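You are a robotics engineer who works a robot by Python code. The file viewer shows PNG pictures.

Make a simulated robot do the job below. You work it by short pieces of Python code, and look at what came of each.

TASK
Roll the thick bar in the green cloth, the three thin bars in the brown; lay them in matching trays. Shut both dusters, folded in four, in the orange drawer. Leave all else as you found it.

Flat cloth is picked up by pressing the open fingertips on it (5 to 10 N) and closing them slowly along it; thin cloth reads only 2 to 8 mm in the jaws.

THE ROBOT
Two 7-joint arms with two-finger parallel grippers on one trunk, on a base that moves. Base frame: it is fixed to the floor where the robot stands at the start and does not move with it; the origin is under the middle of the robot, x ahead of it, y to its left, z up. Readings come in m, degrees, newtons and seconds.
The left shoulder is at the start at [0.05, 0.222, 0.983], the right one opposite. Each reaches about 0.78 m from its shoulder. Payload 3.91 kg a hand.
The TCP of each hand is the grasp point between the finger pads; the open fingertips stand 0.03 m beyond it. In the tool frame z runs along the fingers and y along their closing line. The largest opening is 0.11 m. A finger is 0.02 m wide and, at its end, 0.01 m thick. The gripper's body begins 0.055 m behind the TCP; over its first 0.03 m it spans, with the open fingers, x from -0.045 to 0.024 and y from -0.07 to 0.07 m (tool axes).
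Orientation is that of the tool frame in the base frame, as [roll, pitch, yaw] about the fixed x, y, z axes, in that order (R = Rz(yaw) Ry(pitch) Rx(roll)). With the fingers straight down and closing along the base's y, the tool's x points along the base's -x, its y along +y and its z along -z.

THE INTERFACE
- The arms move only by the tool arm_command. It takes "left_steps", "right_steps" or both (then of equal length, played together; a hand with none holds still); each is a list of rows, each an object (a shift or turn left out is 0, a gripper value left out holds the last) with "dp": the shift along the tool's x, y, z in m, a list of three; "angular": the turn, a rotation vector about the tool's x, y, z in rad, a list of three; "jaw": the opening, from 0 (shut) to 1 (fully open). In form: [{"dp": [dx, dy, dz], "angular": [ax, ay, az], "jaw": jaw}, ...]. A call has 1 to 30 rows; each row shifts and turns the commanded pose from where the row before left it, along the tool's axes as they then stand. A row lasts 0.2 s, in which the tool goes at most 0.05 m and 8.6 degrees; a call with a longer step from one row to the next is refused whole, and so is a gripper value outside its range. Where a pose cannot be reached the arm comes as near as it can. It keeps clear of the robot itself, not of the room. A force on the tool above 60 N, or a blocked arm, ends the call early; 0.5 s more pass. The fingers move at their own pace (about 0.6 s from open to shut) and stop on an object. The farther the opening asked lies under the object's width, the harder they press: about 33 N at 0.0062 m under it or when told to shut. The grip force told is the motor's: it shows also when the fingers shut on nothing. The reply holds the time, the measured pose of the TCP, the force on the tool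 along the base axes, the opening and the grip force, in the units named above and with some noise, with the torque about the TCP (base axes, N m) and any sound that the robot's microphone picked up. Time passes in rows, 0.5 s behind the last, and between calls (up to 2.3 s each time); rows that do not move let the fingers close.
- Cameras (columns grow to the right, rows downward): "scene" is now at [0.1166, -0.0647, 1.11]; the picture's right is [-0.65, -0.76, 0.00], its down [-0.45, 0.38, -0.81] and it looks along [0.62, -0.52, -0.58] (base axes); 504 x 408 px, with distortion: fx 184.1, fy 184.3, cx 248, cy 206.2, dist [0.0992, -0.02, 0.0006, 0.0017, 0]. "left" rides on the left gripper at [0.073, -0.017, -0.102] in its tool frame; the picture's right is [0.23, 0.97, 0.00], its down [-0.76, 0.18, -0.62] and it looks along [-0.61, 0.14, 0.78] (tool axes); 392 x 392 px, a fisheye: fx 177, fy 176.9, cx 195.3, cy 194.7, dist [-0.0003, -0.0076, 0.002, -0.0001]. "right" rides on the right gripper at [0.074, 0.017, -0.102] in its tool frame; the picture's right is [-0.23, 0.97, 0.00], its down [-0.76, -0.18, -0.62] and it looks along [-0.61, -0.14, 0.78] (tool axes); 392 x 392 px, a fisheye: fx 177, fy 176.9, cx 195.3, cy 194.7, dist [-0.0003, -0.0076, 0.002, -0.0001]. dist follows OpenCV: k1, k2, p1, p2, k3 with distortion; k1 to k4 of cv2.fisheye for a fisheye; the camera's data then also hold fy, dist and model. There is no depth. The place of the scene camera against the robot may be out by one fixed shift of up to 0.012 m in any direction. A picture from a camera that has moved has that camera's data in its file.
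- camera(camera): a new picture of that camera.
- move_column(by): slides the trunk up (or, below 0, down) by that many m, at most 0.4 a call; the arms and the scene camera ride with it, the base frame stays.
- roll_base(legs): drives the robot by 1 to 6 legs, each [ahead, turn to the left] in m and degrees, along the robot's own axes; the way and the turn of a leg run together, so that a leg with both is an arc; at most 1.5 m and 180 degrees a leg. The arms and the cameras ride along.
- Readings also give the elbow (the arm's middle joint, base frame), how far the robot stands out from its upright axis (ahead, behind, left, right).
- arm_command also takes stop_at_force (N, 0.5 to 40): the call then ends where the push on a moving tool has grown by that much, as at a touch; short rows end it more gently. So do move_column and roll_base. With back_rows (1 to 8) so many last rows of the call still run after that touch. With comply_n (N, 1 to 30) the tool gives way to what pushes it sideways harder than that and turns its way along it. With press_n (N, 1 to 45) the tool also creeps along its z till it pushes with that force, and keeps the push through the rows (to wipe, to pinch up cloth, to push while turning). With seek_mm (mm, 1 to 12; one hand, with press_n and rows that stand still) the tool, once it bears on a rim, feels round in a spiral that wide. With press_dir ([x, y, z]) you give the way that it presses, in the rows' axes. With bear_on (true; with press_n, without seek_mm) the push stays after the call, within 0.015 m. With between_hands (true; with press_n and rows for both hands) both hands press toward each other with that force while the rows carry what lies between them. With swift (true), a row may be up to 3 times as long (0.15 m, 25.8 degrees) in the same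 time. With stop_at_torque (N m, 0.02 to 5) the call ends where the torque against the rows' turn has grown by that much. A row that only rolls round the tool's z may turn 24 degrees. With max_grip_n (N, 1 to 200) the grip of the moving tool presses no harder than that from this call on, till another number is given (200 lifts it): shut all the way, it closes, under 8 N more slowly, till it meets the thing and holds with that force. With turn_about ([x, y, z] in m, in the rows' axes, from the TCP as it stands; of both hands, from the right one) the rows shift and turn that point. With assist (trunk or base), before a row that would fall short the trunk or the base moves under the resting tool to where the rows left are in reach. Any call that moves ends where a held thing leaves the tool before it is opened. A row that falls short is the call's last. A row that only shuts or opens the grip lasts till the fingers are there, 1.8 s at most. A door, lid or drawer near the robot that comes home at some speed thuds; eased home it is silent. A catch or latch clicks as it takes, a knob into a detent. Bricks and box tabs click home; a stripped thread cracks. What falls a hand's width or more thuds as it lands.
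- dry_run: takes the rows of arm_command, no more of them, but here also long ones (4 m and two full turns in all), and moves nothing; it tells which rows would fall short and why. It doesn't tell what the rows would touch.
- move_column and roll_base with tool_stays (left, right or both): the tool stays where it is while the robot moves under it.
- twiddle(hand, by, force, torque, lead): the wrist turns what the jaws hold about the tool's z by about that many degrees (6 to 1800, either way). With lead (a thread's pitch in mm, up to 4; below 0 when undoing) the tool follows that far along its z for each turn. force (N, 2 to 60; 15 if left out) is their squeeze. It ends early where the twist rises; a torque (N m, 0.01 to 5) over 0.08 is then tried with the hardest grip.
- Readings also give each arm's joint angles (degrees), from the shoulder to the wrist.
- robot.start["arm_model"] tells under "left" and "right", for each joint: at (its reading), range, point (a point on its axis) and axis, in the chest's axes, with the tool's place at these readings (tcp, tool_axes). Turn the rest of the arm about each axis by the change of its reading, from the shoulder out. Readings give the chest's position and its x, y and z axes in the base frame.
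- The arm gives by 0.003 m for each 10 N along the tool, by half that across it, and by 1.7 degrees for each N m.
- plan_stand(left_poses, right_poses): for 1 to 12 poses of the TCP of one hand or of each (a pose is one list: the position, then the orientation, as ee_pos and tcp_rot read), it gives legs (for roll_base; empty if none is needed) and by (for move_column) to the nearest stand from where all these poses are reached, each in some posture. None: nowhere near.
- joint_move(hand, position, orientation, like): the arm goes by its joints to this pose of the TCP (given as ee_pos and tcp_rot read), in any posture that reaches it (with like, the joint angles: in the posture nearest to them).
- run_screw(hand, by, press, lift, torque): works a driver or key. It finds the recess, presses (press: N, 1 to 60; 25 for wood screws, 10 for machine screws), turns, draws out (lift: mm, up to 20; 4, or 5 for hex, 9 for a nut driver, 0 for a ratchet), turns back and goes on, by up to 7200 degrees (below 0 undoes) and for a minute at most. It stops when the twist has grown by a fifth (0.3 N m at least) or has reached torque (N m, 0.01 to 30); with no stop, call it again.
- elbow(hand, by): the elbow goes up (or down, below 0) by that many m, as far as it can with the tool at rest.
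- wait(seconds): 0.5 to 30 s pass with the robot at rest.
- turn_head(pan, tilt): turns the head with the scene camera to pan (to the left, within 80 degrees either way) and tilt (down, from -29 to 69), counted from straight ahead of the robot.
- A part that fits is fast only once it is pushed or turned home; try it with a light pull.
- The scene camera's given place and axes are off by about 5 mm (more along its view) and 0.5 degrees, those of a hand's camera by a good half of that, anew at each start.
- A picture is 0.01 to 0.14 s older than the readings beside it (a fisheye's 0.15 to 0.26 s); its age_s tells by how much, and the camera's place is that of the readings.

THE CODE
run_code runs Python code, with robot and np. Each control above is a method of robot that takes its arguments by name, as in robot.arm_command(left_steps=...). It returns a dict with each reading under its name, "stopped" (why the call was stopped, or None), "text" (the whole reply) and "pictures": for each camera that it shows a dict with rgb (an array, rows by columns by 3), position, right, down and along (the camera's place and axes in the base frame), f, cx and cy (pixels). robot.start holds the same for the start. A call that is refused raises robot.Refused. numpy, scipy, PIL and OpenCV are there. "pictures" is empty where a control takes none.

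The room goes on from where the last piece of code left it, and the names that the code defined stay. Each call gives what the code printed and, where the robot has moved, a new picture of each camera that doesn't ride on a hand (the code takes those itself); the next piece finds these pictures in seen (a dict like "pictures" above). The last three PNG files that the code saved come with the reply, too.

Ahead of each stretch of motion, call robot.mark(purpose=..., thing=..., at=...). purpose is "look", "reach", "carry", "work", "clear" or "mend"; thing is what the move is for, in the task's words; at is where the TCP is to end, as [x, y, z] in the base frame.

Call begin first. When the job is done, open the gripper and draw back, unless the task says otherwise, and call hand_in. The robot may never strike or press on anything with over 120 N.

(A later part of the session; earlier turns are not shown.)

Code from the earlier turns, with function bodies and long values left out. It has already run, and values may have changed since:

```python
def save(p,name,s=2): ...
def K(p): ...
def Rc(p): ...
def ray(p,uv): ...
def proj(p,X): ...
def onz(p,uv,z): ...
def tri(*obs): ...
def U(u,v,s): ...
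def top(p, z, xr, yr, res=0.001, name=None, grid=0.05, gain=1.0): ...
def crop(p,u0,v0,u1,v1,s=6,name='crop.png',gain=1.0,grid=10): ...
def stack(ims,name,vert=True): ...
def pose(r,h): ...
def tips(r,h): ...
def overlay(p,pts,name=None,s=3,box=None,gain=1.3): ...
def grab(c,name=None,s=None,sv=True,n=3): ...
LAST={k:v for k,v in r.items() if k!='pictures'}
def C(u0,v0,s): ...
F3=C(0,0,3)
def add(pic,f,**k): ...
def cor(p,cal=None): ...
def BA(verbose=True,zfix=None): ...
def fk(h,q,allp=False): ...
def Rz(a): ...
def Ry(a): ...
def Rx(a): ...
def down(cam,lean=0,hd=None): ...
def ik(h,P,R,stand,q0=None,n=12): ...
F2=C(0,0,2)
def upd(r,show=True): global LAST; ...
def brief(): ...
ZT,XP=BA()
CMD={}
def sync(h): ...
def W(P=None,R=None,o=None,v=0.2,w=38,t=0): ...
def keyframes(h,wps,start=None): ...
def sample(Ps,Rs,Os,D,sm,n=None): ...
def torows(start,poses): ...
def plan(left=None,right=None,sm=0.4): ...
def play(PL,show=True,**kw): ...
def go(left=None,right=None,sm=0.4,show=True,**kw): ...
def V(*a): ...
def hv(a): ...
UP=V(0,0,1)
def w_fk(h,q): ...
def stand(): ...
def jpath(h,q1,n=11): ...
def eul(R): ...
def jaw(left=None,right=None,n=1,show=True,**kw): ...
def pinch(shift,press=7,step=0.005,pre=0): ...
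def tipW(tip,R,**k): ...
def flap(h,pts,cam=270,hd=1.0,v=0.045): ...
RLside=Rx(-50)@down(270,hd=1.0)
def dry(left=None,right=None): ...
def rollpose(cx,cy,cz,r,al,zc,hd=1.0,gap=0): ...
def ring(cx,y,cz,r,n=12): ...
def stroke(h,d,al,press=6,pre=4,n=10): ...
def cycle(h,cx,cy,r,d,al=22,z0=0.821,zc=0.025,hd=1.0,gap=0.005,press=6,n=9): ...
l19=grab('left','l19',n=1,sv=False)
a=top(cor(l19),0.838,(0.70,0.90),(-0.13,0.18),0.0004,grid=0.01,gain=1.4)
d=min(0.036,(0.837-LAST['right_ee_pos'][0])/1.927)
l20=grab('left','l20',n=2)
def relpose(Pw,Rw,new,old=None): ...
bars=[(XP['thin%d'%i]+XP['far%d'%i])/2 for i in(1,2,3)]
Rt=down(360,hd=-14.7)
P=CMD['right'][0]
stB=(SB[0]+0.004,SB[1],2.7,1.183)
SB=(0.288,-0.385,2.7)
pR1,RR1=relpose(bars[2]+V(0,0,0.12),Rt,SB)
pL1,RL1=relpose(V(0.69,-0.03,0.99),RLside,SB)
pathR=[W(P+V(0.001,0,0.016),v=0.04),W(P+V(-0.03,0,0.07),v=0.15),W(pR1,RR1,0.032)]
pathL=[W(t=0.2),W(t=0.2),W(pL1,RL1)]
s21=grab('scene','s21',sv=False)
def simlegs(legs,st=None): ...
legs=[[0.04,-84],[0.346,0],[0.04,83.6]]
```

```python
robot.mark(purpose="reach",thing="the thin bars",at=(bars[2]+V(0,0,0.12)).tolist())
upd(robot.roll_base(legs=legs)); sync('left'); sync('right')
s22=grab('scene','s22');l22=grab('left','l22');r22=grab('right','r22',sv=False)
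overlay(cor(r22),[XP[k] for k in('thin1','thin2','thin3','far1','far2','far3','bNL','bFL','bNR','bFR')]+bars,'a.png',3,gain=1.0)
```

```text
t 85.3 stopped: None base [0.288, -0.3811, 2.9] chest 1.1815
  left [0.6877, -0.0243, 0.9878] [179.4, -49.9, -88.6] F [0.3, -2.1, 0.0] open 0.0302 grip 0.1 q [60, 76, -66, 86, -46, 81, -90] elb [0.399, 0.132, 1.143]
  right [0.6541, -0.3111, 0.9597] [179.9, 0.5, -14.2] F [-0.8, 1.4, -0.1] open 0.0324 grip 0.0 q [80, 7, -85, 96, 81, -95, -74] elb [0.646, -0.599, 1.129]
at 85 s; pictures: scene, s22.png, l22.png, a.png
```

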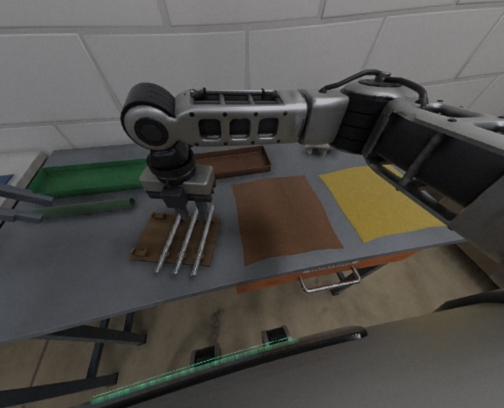

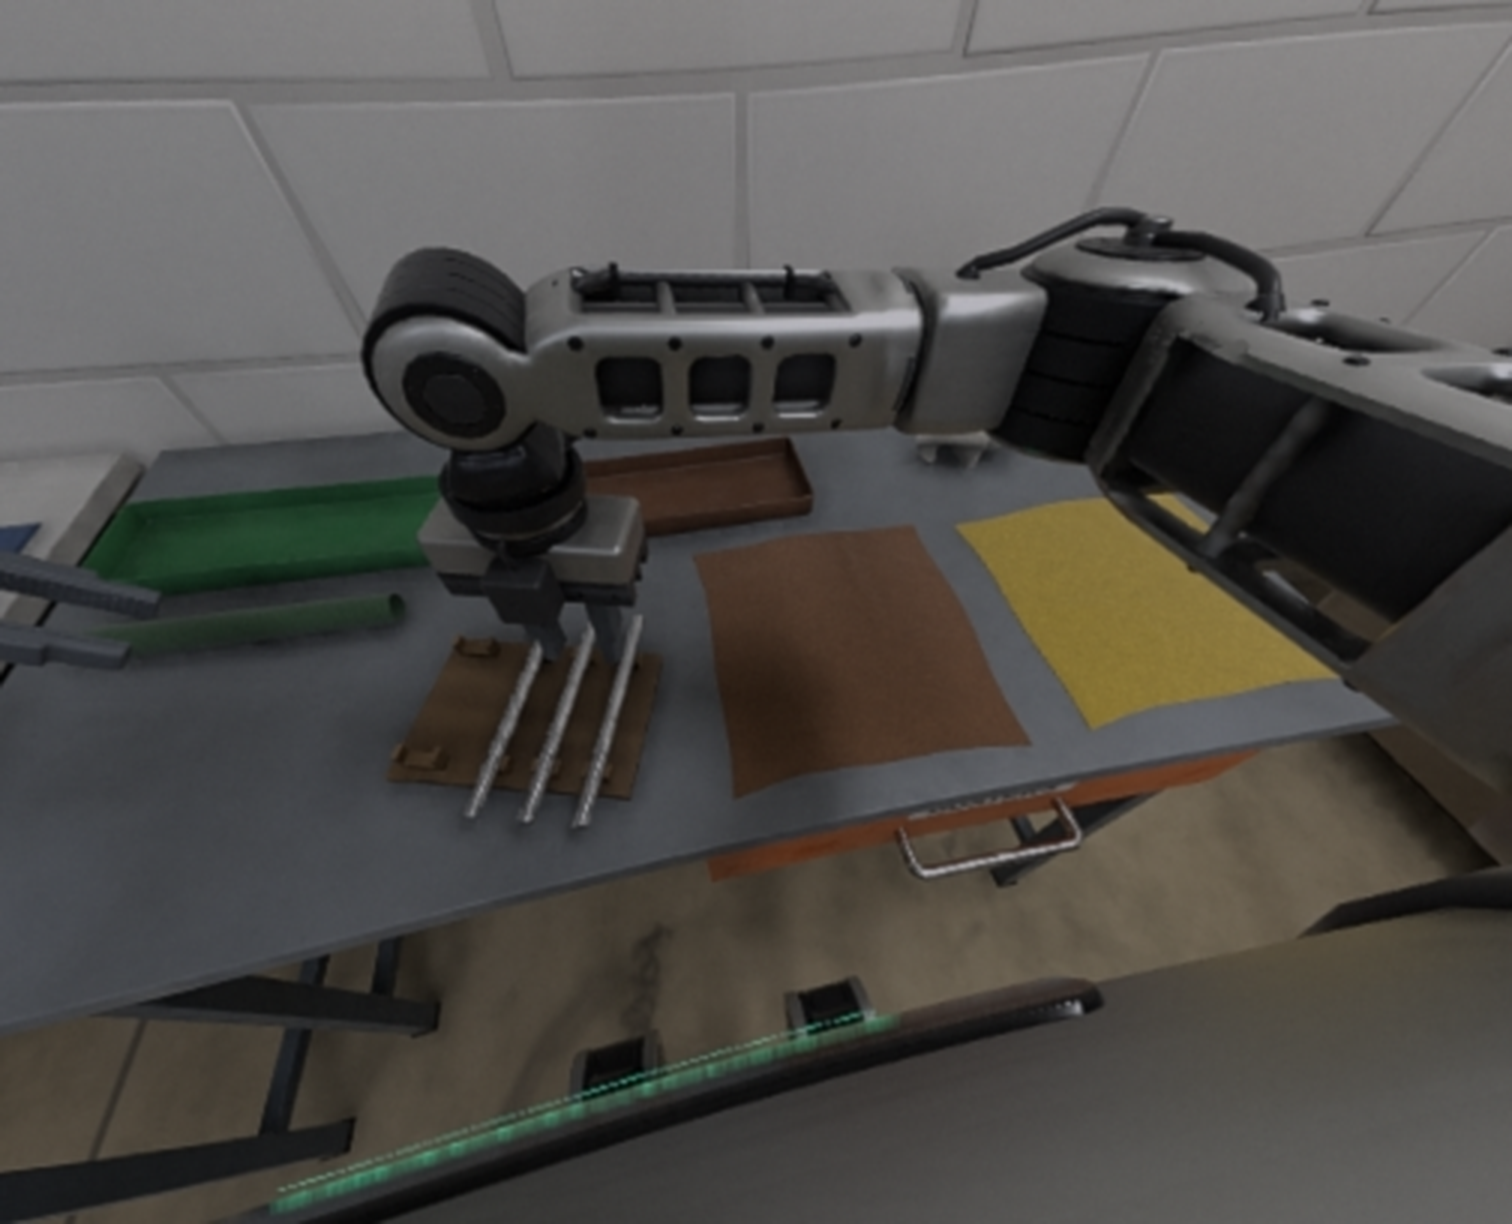

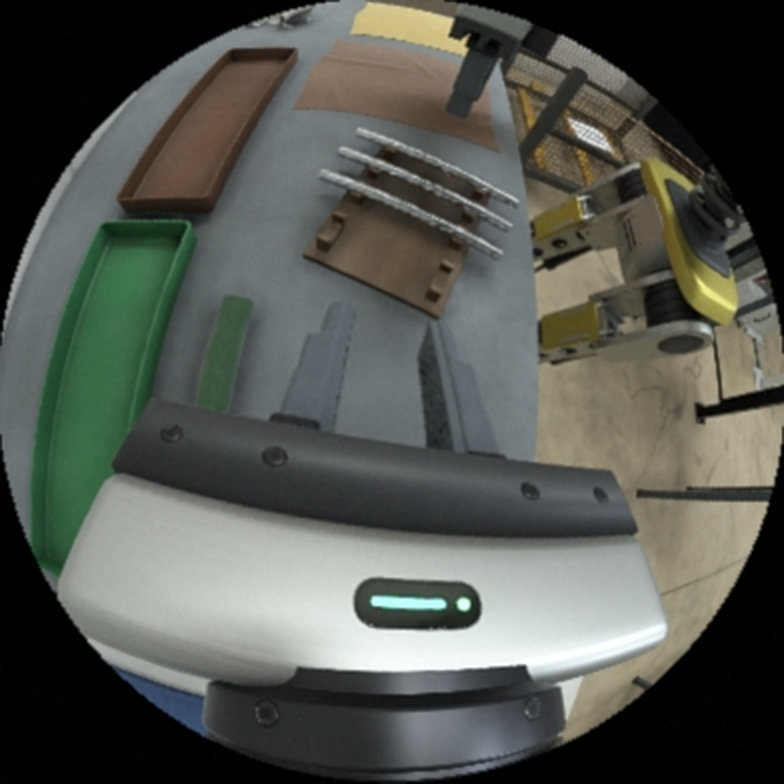

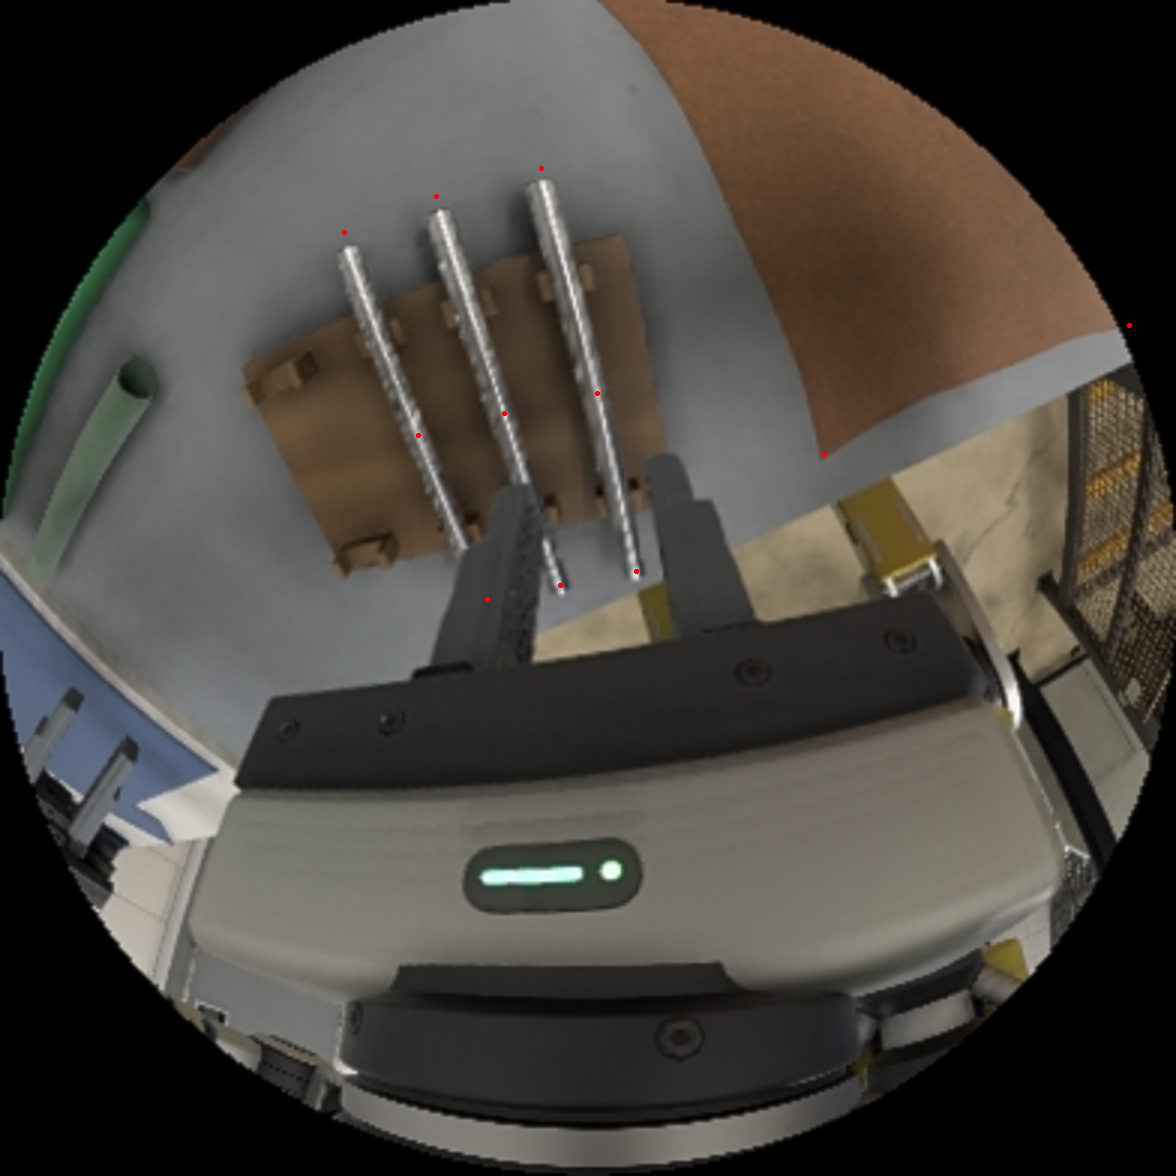

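```python
cr,cl,cs=cor(r22),cor(l22),cor(s22)
print(tri((cr,F3(542,183)),(cl,F2(357,132)),(cs,F3(638,618))))
print(tri((cr,F3(441,212)),(cl,F2(340,152)),(cs,F3(590,625))))
print(tri((cr,F3(349,248)),(cl,F2(321,175))))
print(tri((cr,F3(637,578)),(cl,F2(517,202)),(cs,F3(579,825))))
print(tri((cr,F3(562,592)),(cl,F2(512,225)),(cs,F3(526,820))))
print(tri((cl,F2(501,254)),(cs,F3(470,815))))
stack([top(cs,0.820,(0.52,0.92),(-0.72,-0.36),0.0006,grid=0.02,gain=1.6),top(cr,0.820,(0.52,0.92),(-0.72,-0.36),0.0006,grid=0.02,gain=1.2)],'a.png',False)
```

```text
(array([ 0.7498, -0.339 ,  0.8391]), [array([-1.1, -1.9]), array([ 0.7, -0.3]), array([-0.2,  0.6])])
(array([ 0.758 , -0.2956,  0.8356]), [array([-1.2,  1.1]), array([1. , 1.3]), array([ 1. , -1.4])])
(array([ 0.7698, -0.2561,  0.8372]), [array([-0.3, -0.4]), array([0.3, 0.1])])
(array([ 0.5579, -0.2893,  0.8445]), [array([-0.4, -1. ]), array([ 0.8, -0.1]), array([-0.1, -0. ])])
(array([ 0.5673, -0.2499,  0.8455]), [array([-0. , -0.5]), array([ 0. , -0.5]), array([-0.5,  0.5])])
(array([ 0.5794, -0.2081,  0.8427]), [array([-0.5, -0.5]), array([-0.5,  0.6])])
at 85 s; pictures: a.png
```

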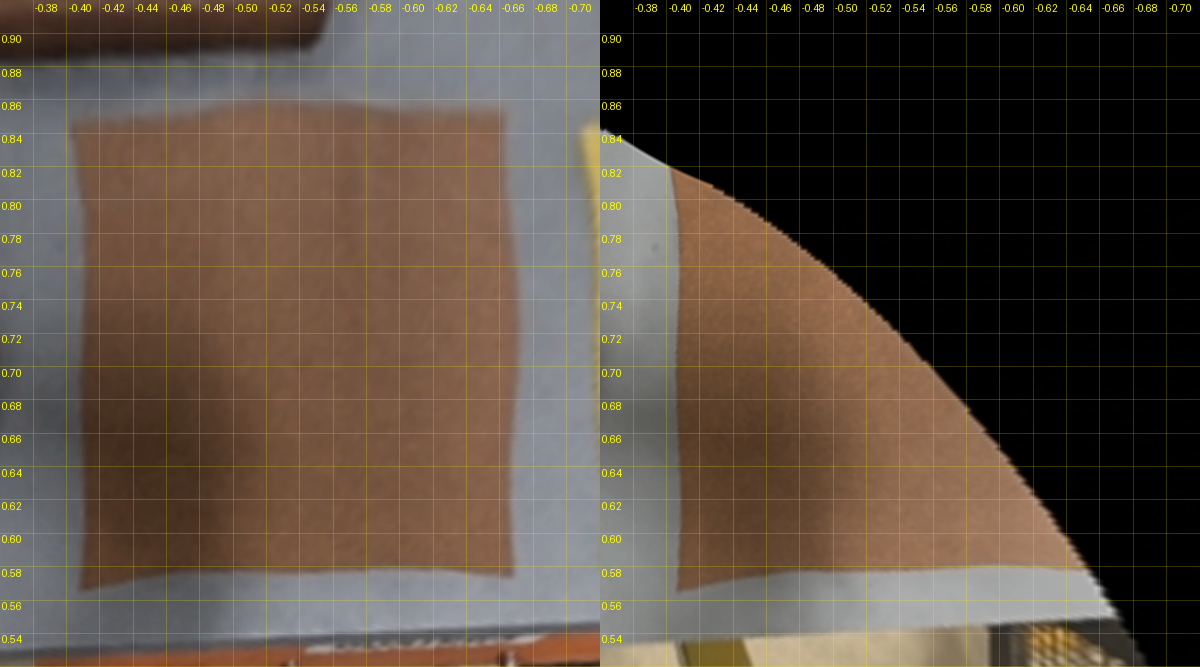

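```python
tb=[V(0.6535,-0.315,0.867),V(0.664,-0.274,0.867),V(0.675,-0.2332,0.867)]
tp=[V(0.693,-0.538,0.854),V(0.668,-0.538,0.854),V(0.643,-0.538,0.854)]
Rq=down(270,hd=1.2)
robot.mark(purpose="reach",thing="the first thin bar",at=tb[0].tolist())
go(right=[W(tb[0]+UP*0.04,Rt,0.028,v=0.15),W(tb[0],v=0.08)],show=False)
jaw(right=0)
r23=grab('right','r23',n=1)
assert 0.007<LAST['right_opening']<0.016
robot.mark(purpose="carry",thing="the first thin bar",at=tp[0].tolist())
go(right=[W(tb[0]+UP*0.04,v=0.1),W(tp[0]+UP*0.04,Rq),W(tp[0]+UP*0.005,v=0.08)])
r24=grab('right','r24',n=1)
```

```text
t 87.5 stopped: None base [0.2879, -0.3811, 2.8] chest 1.1815
  left [0.6878, -0.0249, 0.9878] [179.3, -49.8, -88.7] F [-0.1, -0.7, 0.3] open 0.0302 grip 0.1 q [60, 76, -66, 86, -46, 81, -90] elb [0.4, 0.132, 1.143]
  right [0.653, -0.3154, 0.8669] [179.8, 0.1, -14.8] F [-0.8, 0.9, 1.3] open 0.0115 grip 33.5 q [71, 7, -93, 93, 71, -86, -76] elb [0.633, -0.602, 1.083]
  >> right joints allow a turn about the tool's z of: [270.0, -100.0]
t 91.6 stopped: None base [0.2879, -0.3811, 2.8] chest 1.1808
  left [0.6879, -0.025, 0.9878] [179.3, -49.8, -88.6] F [-0.7, -0.5, -0.2] open 0.0302 grip 0.1 q [60, 76, -66, 86, -46, 81, -90] elb [0.4, 0.132, 1.142]
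  right [0.6934, -0.5383, 0.8595] [179.8, -0.1, -88.8] F [-0.4, 0.4, -1.5] open 0.0115 grip 33.0 q [64, 46, -84, 109, 69, -84, -25] elb [0.56, -0.791, 1.086]
  >> right joints allow a turn about the tool's z of: [220.0, -150.0]
at 92 s; pictures: scene, r23.png, r24.png
```

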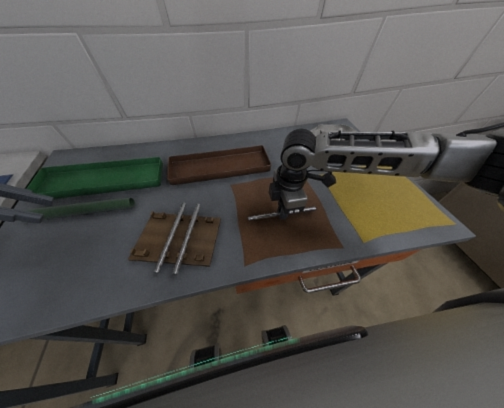

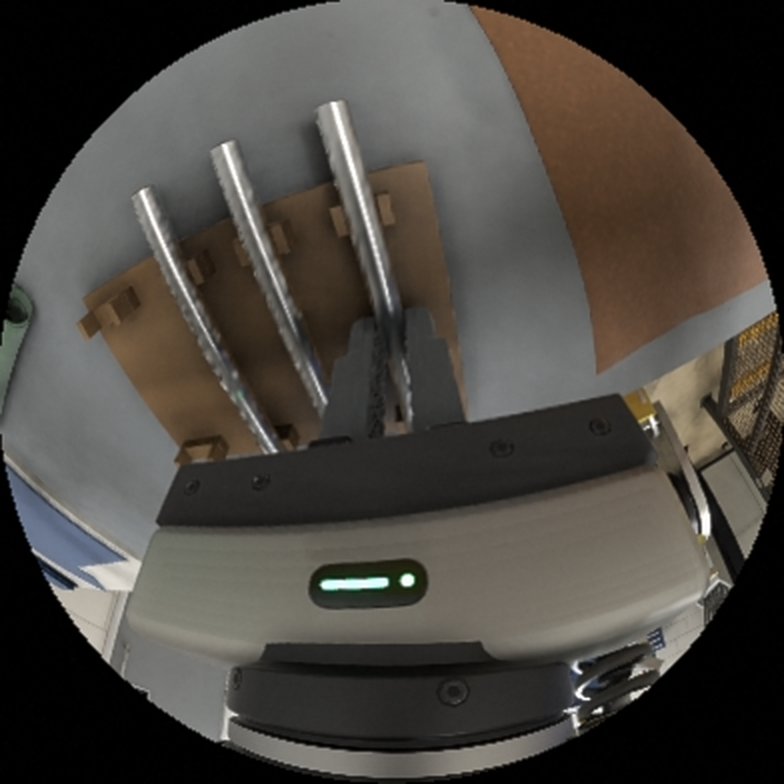

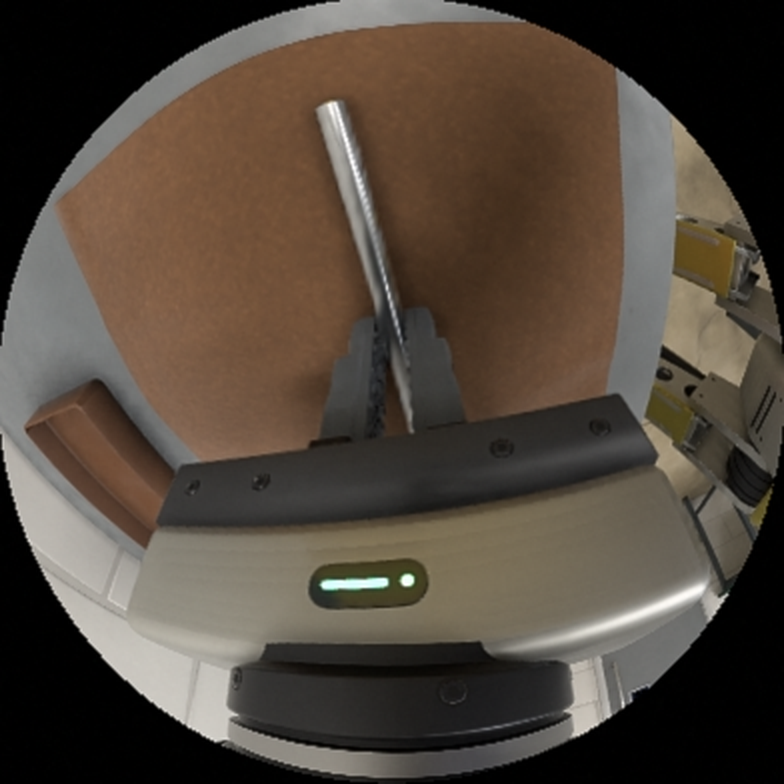

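```python
go(right=[W(tp[0]-UP*0.004,v=0.012)],sm=0.05,stop_at_force=5)
zpl=LAST['right_ee_pos'][2]
robot.mark(purpose="clear",thing="the first thin bar",at=(tp[0]+UP*0.04).tolist())
jaw(right=0.0165,show=False)
robot.mark(purpose="reach",thing="the second thin bar",at=tb[1].tolist())
go(right=[W(tp[0]+UP*0.04,v=0.1),W(tb[1]+UP*0.04,Rt,0.028),W(tb[1],v=0.08)])
s25=grab('scene','s25',n=2,sv=False); r25=grab('right','r25',n=1)
top(cor(s25),0.827,(0.56,0.76),(-0.70,-0.38),0.0005,'a.png',grid=0.02,gain=1.6)
```

```text
t 92.8 stopped: None base [0.2879, -0.3811, 2.8] chest 1.1808
  left [0.6878, -0.025, 0.9879] [179.3, -49.8, -88.7] F [-1.0, -1.1, 0.5] open 0.0302 grip 0.0 q [60, 76, -66, 86, -46, 81, -90] elb [0.4, 0.132, 1.142]
  right [0.6935, -0.538, 0.8514] [179.9, 0.1, -88.7] F [0.0, -0.9, 0.9] open 0.0115 grip 32.8 q [63, 46, -84, 109, 68, -83, -26] elb [0.559, -0.79, 1.083]
  >> right joints allow a turn about the tool's z of: [220.0, -150.0]
t 97.2 stopped: None base [0.2879, -0.3811, 2.8] chest 1.1814
  left [0.6879, -0.0249, 0.9878] [179.3, -49.8, -88.7] F [0.4, -1.5, 0.8] open 0.0302 grip 0.1 q [60, 76, -66, 86, -46, 81, -90] elb [0.4, 0.132, 1.143]
  right [0.6646, -0.2738, 0.8679] [-180.0, 0.0, -14.6] F [0.5, -0.4, 1.4] open 0.0276 grip 0.0 q [72, -1, -92, 82, 72, -86, -78] elb [0.632, -0.559, 1.086]
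  >> right joints allow a turn about the tool's z of: [280.0, -90.0]
at 97 s; pictures: scene, r25.png, a.png
```

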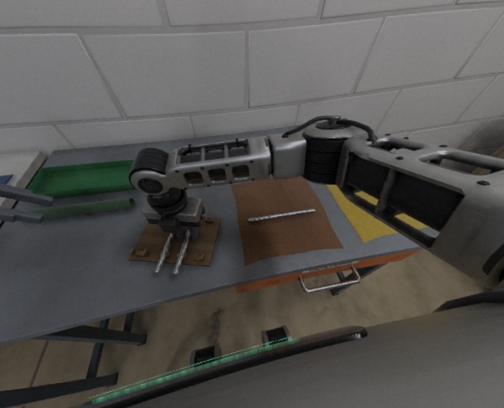

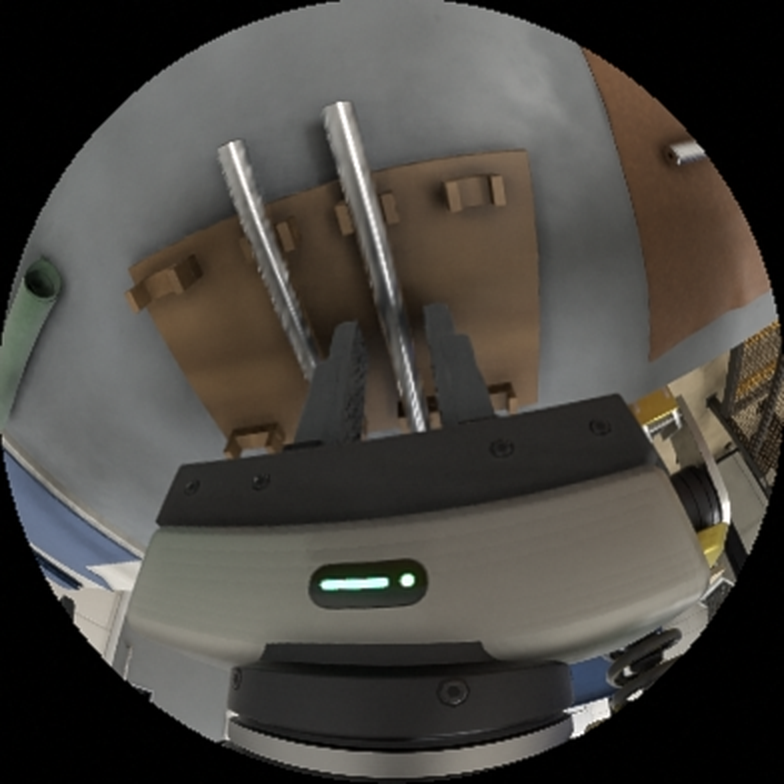

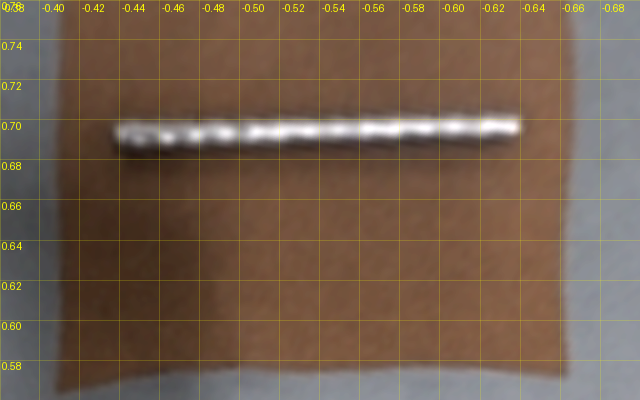

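```python
for q in tp: q[2]=0.8524
jaw(right=0,show=False); print(LAST['right_opening']); assert 0.007<LAST['right_opening']<0.016
robot.mark(purpose="carry",thing="the second thin bar",at=tp[1].tolist())
go(right=[W(tb[1]+UP*0.04,v=0.1),W(tp[1]+UP*0.045,Rq),W(tp[1]+UP*0.01,v=0.08),W(tp[1],v=0.035)])
robot.mark(purpose="clear",thing="the second thin bar",at=(tp[1]+UP*0.04).tolist())
jaw(right=0.016,show=False)
robot.mark(purpose="reach",thing="the third thin bar",at=tb[2].tolist())
go(right=[W(tp[1]+UP*0.045,v=0.1),W(tb[2]+UP*0.04,Rt,0.028),W(tb[2],v=0.08)])
s26=grab('scene','s26',n=2,sv=False); r26=grab('right','r26',n=1)
top(cor(s26),0.827,(0.56,0.76),(-0.70,-0.38),0.0005,'a.png',grid=0.02,gain=1.6)
```

```text
0.0115
t 101.7 stopped: None base [0.2879, -0.3811, 2.8] chest 1.1815
  left [0.6879, -0.025, 0.9878] [179.3, -49.8, -88.7] F [-0.5, -0.9, 0.8] open 0.0302 grip 0.1 q [60, 76, -66, 86, -46, 81, -90] elb [0.4, 0.132, 1.143]
  right [0.6679, -0.5381, 0.854] [179.9, 0.1, -88.7] F [0.6, -0.3, -1.6] open 0.0115 grip 33.0 q [62, 48, -84, 115, 67, -84, -22] elb [0.55, -0.799, 1.083]
  >> right joints allow a turn about the tool's z of: [210.0, -150.0]
t 106.5 stopped: None base [0.2879, -0.3811, 2.8] chest 1.1815
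  left [0.6879, -0.0249, 0.9878] [179.3, -49.8, -88.7] F [-1.0, -1.7, 1.1] open 0.0302 grip 0.0 q [60, 76, -66, 86, -46, 81, -90] elb [0.4, 0.132, 1.143]
  right [0.6752, -0.233, 0.8683] [179.9, -0.1, -14.9] F [-1.8, 1.2, 1.7] open 0.0276 grip 0.1 q [71, -10, -92, 70, 72, -85, -82] elb [0.622, -0.515, 1.089]
  >> right joints allow a turn about the tool's z of: [270.0, -90.0]
at 107 s; pictures: scene, r26.png, a.png
```

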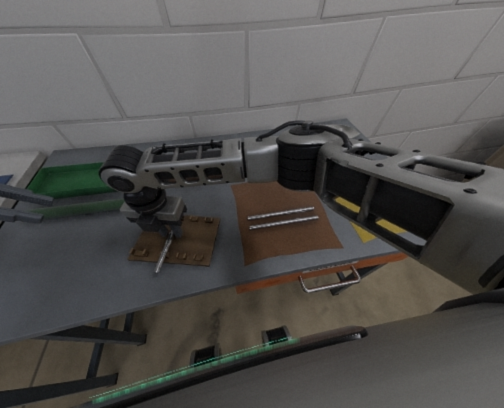

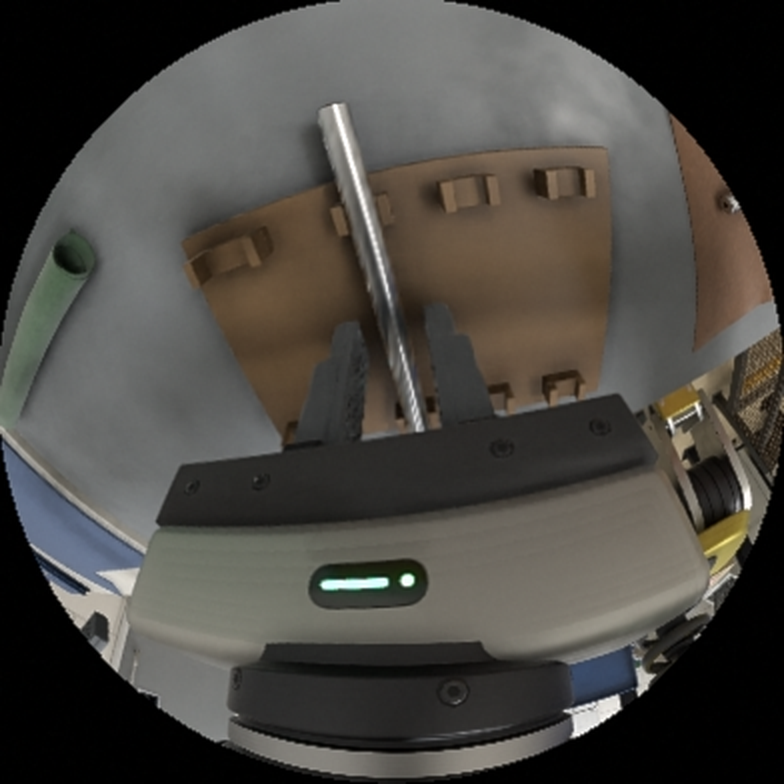

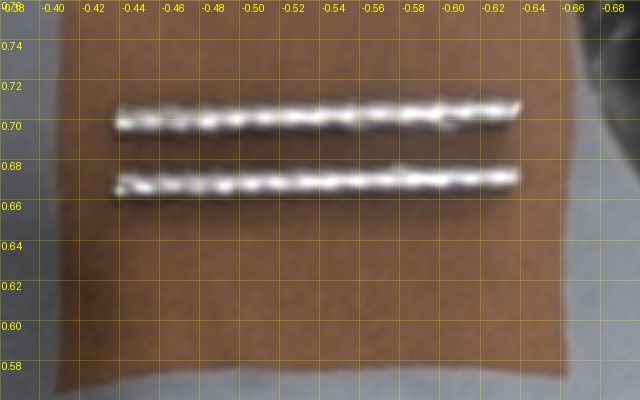

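```python
tp[2][0]=0.642; tp[2][2]=0.8515
jaw(right=0,show=False); print(LAST['right_opening']); assert 0.007<LAST['right_opening']<0.016
robot.mark(purpose="carry",thing="the third thin bar",at=tp[2].tolist())
Lw2=V(0.62,-0.30,0.96)
go(right=[W(tb[2]+UP*0.04,v=0.1),W(tp[2]+UP*0.045,Rq),W(tp[2]+UP*0.01,v=0.08),W(tp[2],v=0.035)],
   left=[W(t=0.1),W(V(0.66,-0.16,0.975),Rx(-20)@Rq),W(V(0.645,-0.22,0.97),Rx(-8)@Rq),W(V(0.64,-0.24,0.968),Rx(-4)@Rq)])
robot.mark(purpose="clear",thing="the third thin bar",at=(tp[2]+UP*0.03).tolist())
jaw(right=0.016,show=False)
r27=grab('right','r27',n=1)
pl=V(0.599,-0.458,0.8512); pr=V(0.603,-0.619,0.8512)
pathR=[W(tp[2]+UP*0.03,v=0.08),W(pr+UP*0.03,Rq,0.03,v=0.15),W(pr+UP*0.004,v=0.06)]
pathL=[W(V(0.63,-0.30,0.95)),W(pl+UP*0.035,Rq),W(pl+UP*0.004,v=0.06)]
dry(left=pathL,right=pathR)
```

```text
0.0115
t 111.2 stopped: None base [0.2879, -0.3811, 2.8] chest 1.1811
  left [0.6399, -0.2405, 0.9676] [-180.0, -3.9, -88.7] F [0.4, -1.3, 0.8] open 0.0302 grip 0.0 q [76, 43, -80, 122, -97, 92, -14] elb [0.546, 0.044, 1.131]
  right [0.6423, -0.5377, 0.8535] [179.8, 0.1, -89.0] F [0.4, -0.7, -1.7] open 0.0115 grip 33.2 q [62, 50, -86, 120, 66, -83, -18] elb [0.544, -0.806, 1.085]
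  >> left joints allow a turn about the tool's z of: [150.0, -190.0]
  >> right joints allow a turn about the tool's z of: [210.0, -160.0]
every row is in reach
at 112 s; pictures: scene, r27.png
```

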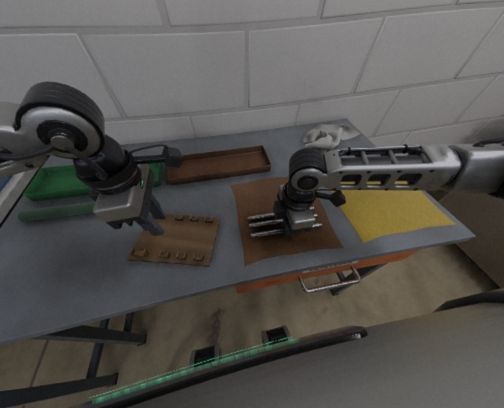

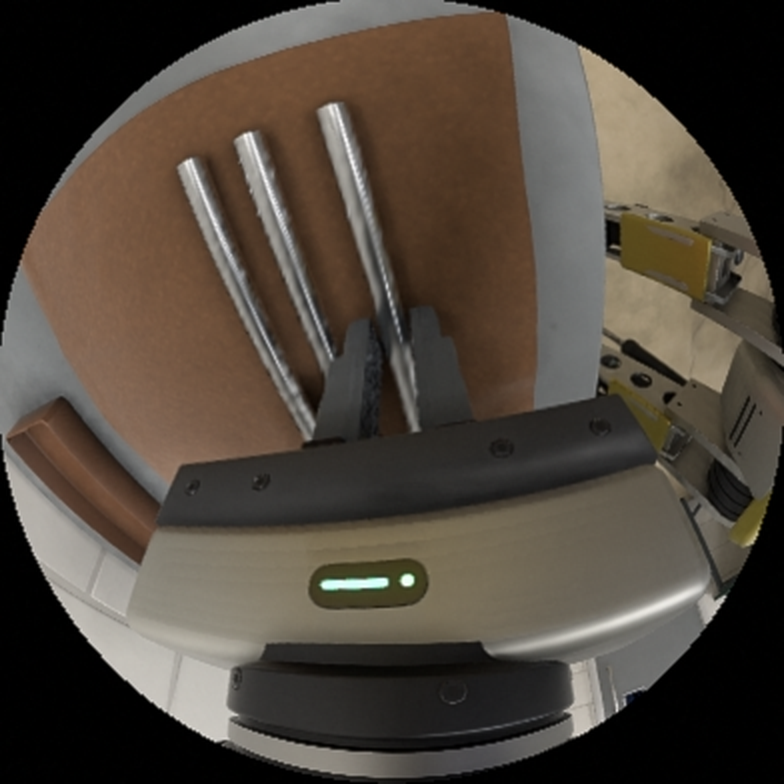

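```python
robot.mark(purpose="reach",thing="the brown cloth's near edge",at=pr.tolist())
go(left=pathL,right=pathR)
r28=grab('right','r28',n=2); l28=grab('left','l28',n=2)
stack([top(cor(l28),0.827,(0.56,0.74),(-0.56,-0.38),0.0003,grid=0.01,gain=1.2),top(cor(r28),0.827,(0.56,0.74),(-0.70,-0.54),0.0003,grid=0.01,gain=1.2)],'a.png',False)
```

```text
t 114.7 stopped: None base [0.2879, -0.3811, 2.8] chest 1.1811
  left [0.5983, -0.4584, 0.8546] [-179.8, 0.1, -88.7] F [0.6, -1.3, 0.3] open 0.0302 grip 0.0 q [67, -2, -95, 94, -113, 88, 6] elb [0.604, -0.171, 1.064]
  right [0.6028, -0.6192, 0.8571] [180.0, 0.1, -89.0] F [1.9, 0.5, 0.0] open 0.0295 grip 0.0 q [58, 70, -86, 130, 65, -78, -26] elb [0.47, -0.866, 1.117]
  >> left joints allow a turn about the tool's z of: [180.0, -190.0]
  >> right joints allow a turn about the tool's z of: [200.0, -150.0]
at 115 s; pictures: scene, r28.png, l28.png, a.png
```

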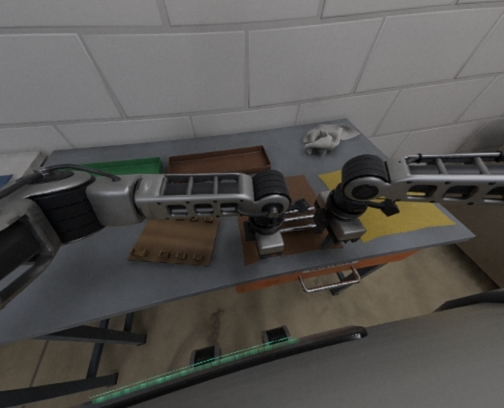

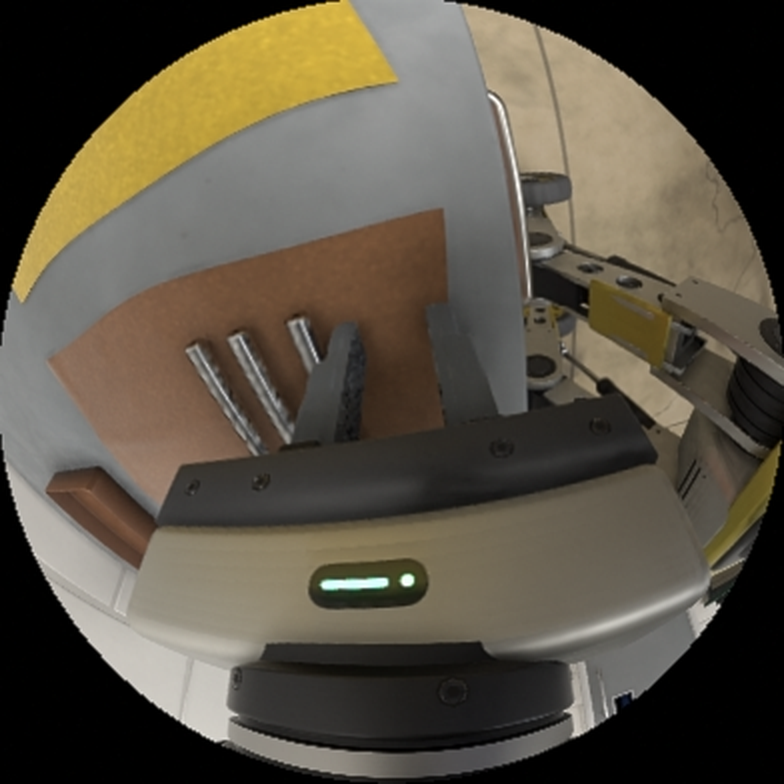

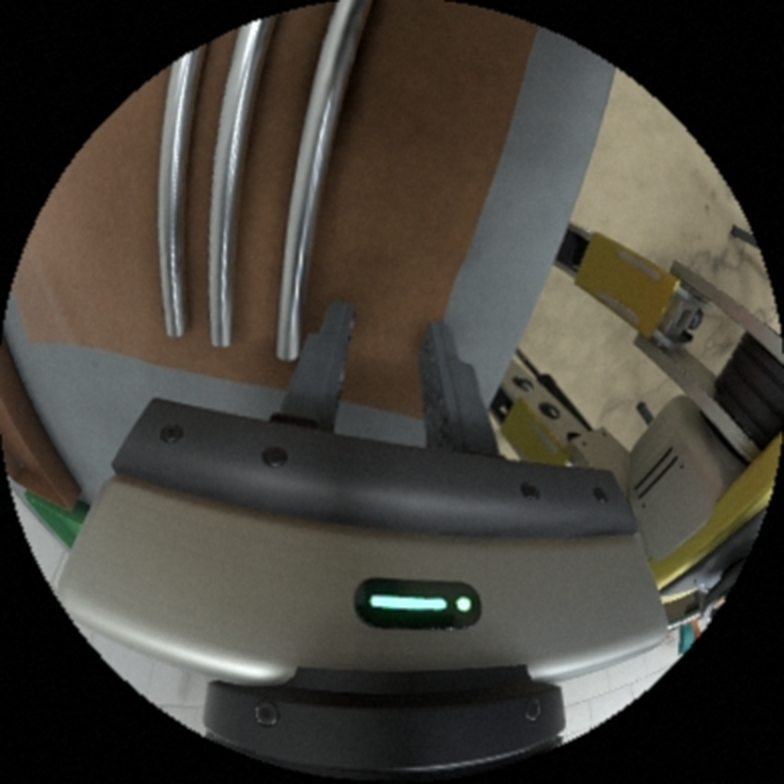

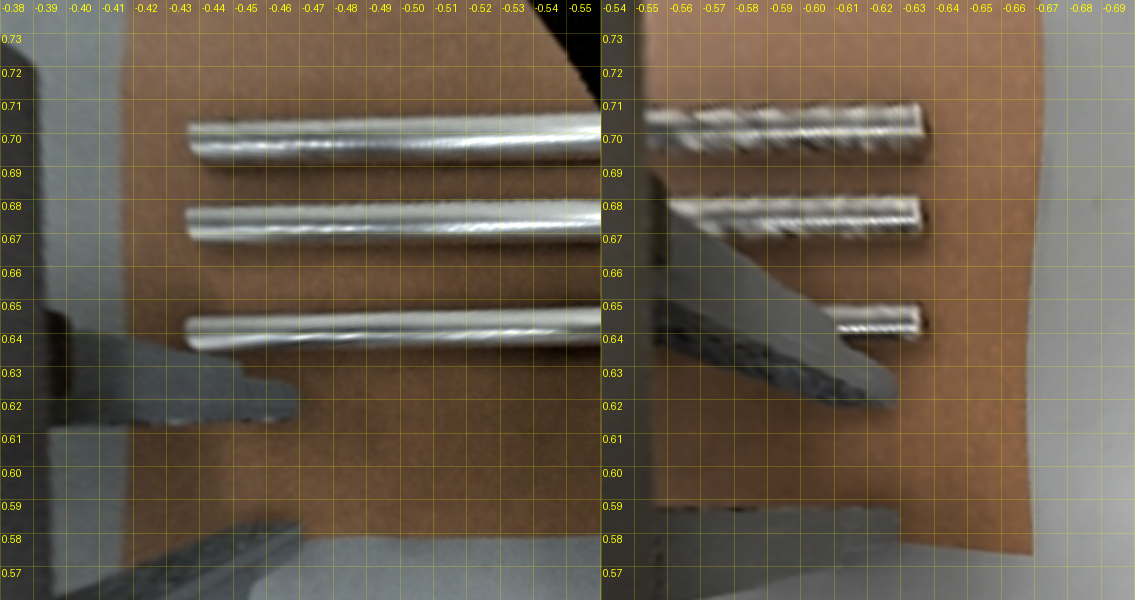

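```python
off={'left':V(-0.0017,-0.458,0),'right':V(0.0017,-0.619,0)}
def both(f): return {h:f(off[h],h) for h in off}
robot.mark(purpose="work",thing="the three thin bars, drawn together",at=[0.655,-0.619,0.854])
go(**both(lambda o,h:[W(CMD[h][0]+UP*0.02,v=0.08),W(o+V(0.672,0,0.876),Rq,0.084,v=0.12),W(o+V(0.672,0,0.8535),v=0.06)]),sm=0.25,show=False)
go(**both(lambda o,h:[W(o+V(0.654,0,0.8535),o=0.038,t=1.4)]),sm=0.2)
r29=grab('right','r29',n=2); l29=grab('left','l29',n=2)
```

```text
t 118.9 stopped: None base [0.2879, -0.3811, 2.8] chest 1.1815
  left [0.6514, -0.4585, 0.8532] [-179.9, 0.1, -88.8] F [0.8, -0.7, 1.7] open 0.0384 grip 0.0 q [69, -2, -93, 84, -111, 86, -4] elb [0.608, -0.175, 1.073]
  right [0.6553, -0.6191, 0.8556] [180.0, 0.2, -89.0] F [1.1, -0.2, -0.4] open 0.0379 grip 0.3 q [61, 64, -85, 119, 69, -78, -32] elb [0.495, -0.851, 1.111]
  >> left joints allow a turn about the tool's z of: [170.0, -200.0]
  >> right joints allow a turn about the tool's z of: [210.0, -140.0]
at 119 s; pictures: scene, r29.png, l29.png
```

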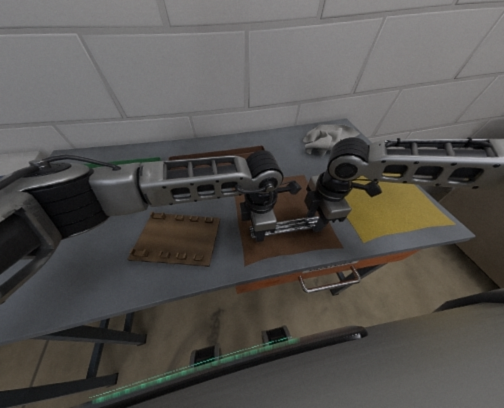

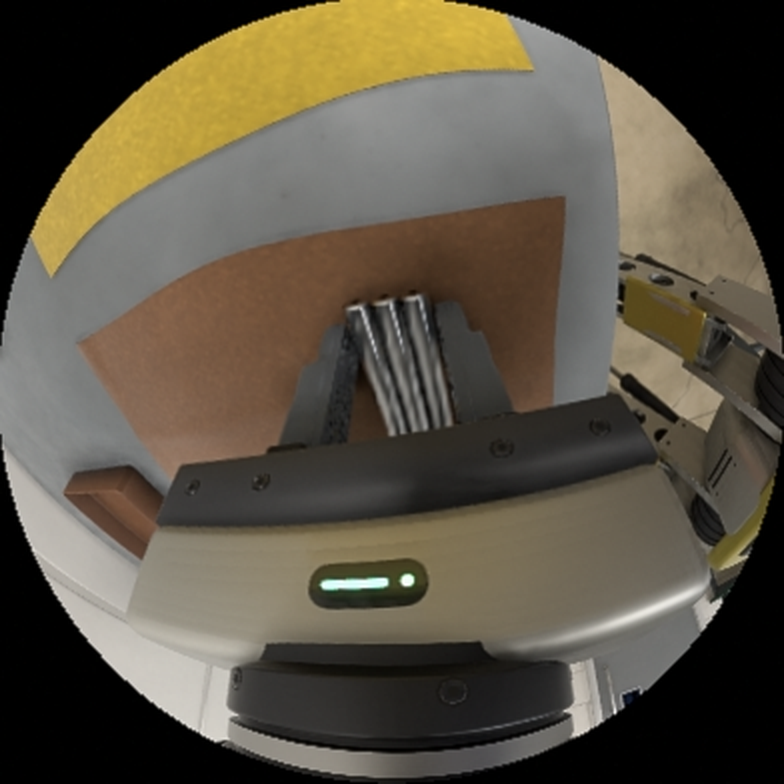

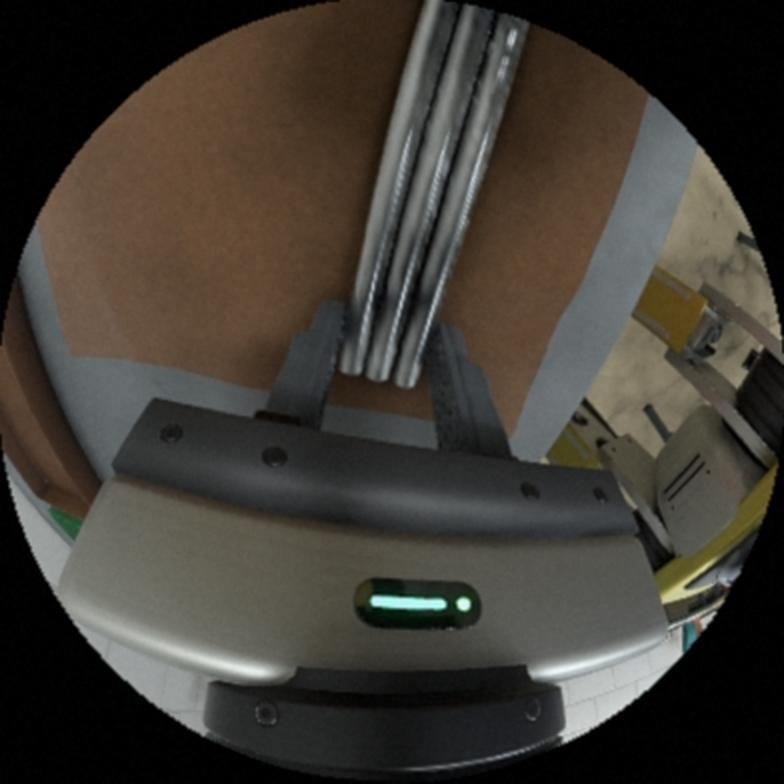

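```python
robot.mark(purpose="reach",thing="the brown cloth's near edge",at=[0.597,-0.619,0.851])
go(**both(lambda o,h:[W(CMD[h][0]+UP*0.012,o=0.043,v=0.04),W(CMD[h][0]+UP*0.024,v=0.08),W(o+V(0.5955,0,0.874),Rq,0.024,v=0.12),W(o+V(0.5955,0,0.8535),v=0.06)]),sm=0.25)
robot.mark(purpose="work",thing="the brown cloth's near edge",at=[0.608,-0.619,0.851])
still=[{'dp':[0,0,0]} for _ in range(5)]
r=upd(robot.arm_command(left_steps=still,right_steps=still,press_n=7)); sync('left');sync('right')
pinch({'left':V(0.011,0,0),'right':V(0.011,0,0)},step=0.004)
r30=grab('right','r30',n=2); l30=grab('left','l30',n=2)
```

```text
t 121.1 stopped: None base [0.2879, -0.3811, 2.8] chest 1.1815
  left [0.5925, -0.4584, 0.853] [-179.8, 0.0, -88.7] F [1.9, -0.8, 0.3] open 0.0242 grip 0.0 q [67, -2, -96, 96, -113, 87, 8] elb [0.605, -0.171, 1.065]
  right [0.5963, -0.6192, 0.8553] [-179.8, 0.2, -89.0] F [-1.2, 0.1, 0.8] open 0.0238 grip 0.1 q [57, 70, -86, 131, 63, -77, -25] elb [0.466, -0.867, 1.118]
  >> left joints allow a turn about the tool's z of: [180.0, -190.0]
  >> right joints allow a turn about the tool's z of: [200.0, -150.0]
t 122.2 stopped: None base [0.2879, -0.3811, 2.8] chest 1.1817
  left [0.5925, -0.4584, 0.8511] [-179.8, 0.0, -88.8] F [2.2, 1.0, 7.2] open 0.0242 grip 0.0 q [67, -2, -96, 95, -114, 87, 7] elb [0.604, -0.171, 1.064]
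  right [0.5962, -0.6187, 0.8513] [-179.7, 0.1, -88.9] F [-0.1, -1.2, 6.7] open 0.0238 grip 0.3 q [56, 70, -86, 130, 63, -77, -25] elb [0.467, -0.866, 1.116]
  >> left joints allow a turn about the tool's z of: [180.0, -190.0]
  >> right joints allow a turn about the tool's z of: [200.0, -150.0]
t 123.8 stopped: None base [0.2879, -0.3811, 2.8] chest 1.1816
  left [0.6027, -0.4588, 0.8511] [179.8, -0.2, -88.9] F [-0.1, -0.3, 7.0] open 0.0019 grip 19.6 q [67, -2, -96, 93, -113, 86, 5] elb [0.605, -0.171, 1.065]
  right [0.6068, -0.6179, 0.8512] [179.8, 0.2, -88.7] F [-1.4, 0.6, 6.0] open 0.0019 grip 16.4 q [57, 68, -86, 128, 64, -77, -27] elb [0.473, -0.863, 1.113]
  >> left joints allow a turn about the tool's z of: [180.0, -190.0]
  >> right joints allow a turn about the tool's z of: [200.0, -150.0]
at 124 s; pictures: scene, r30.png, l30.png
```

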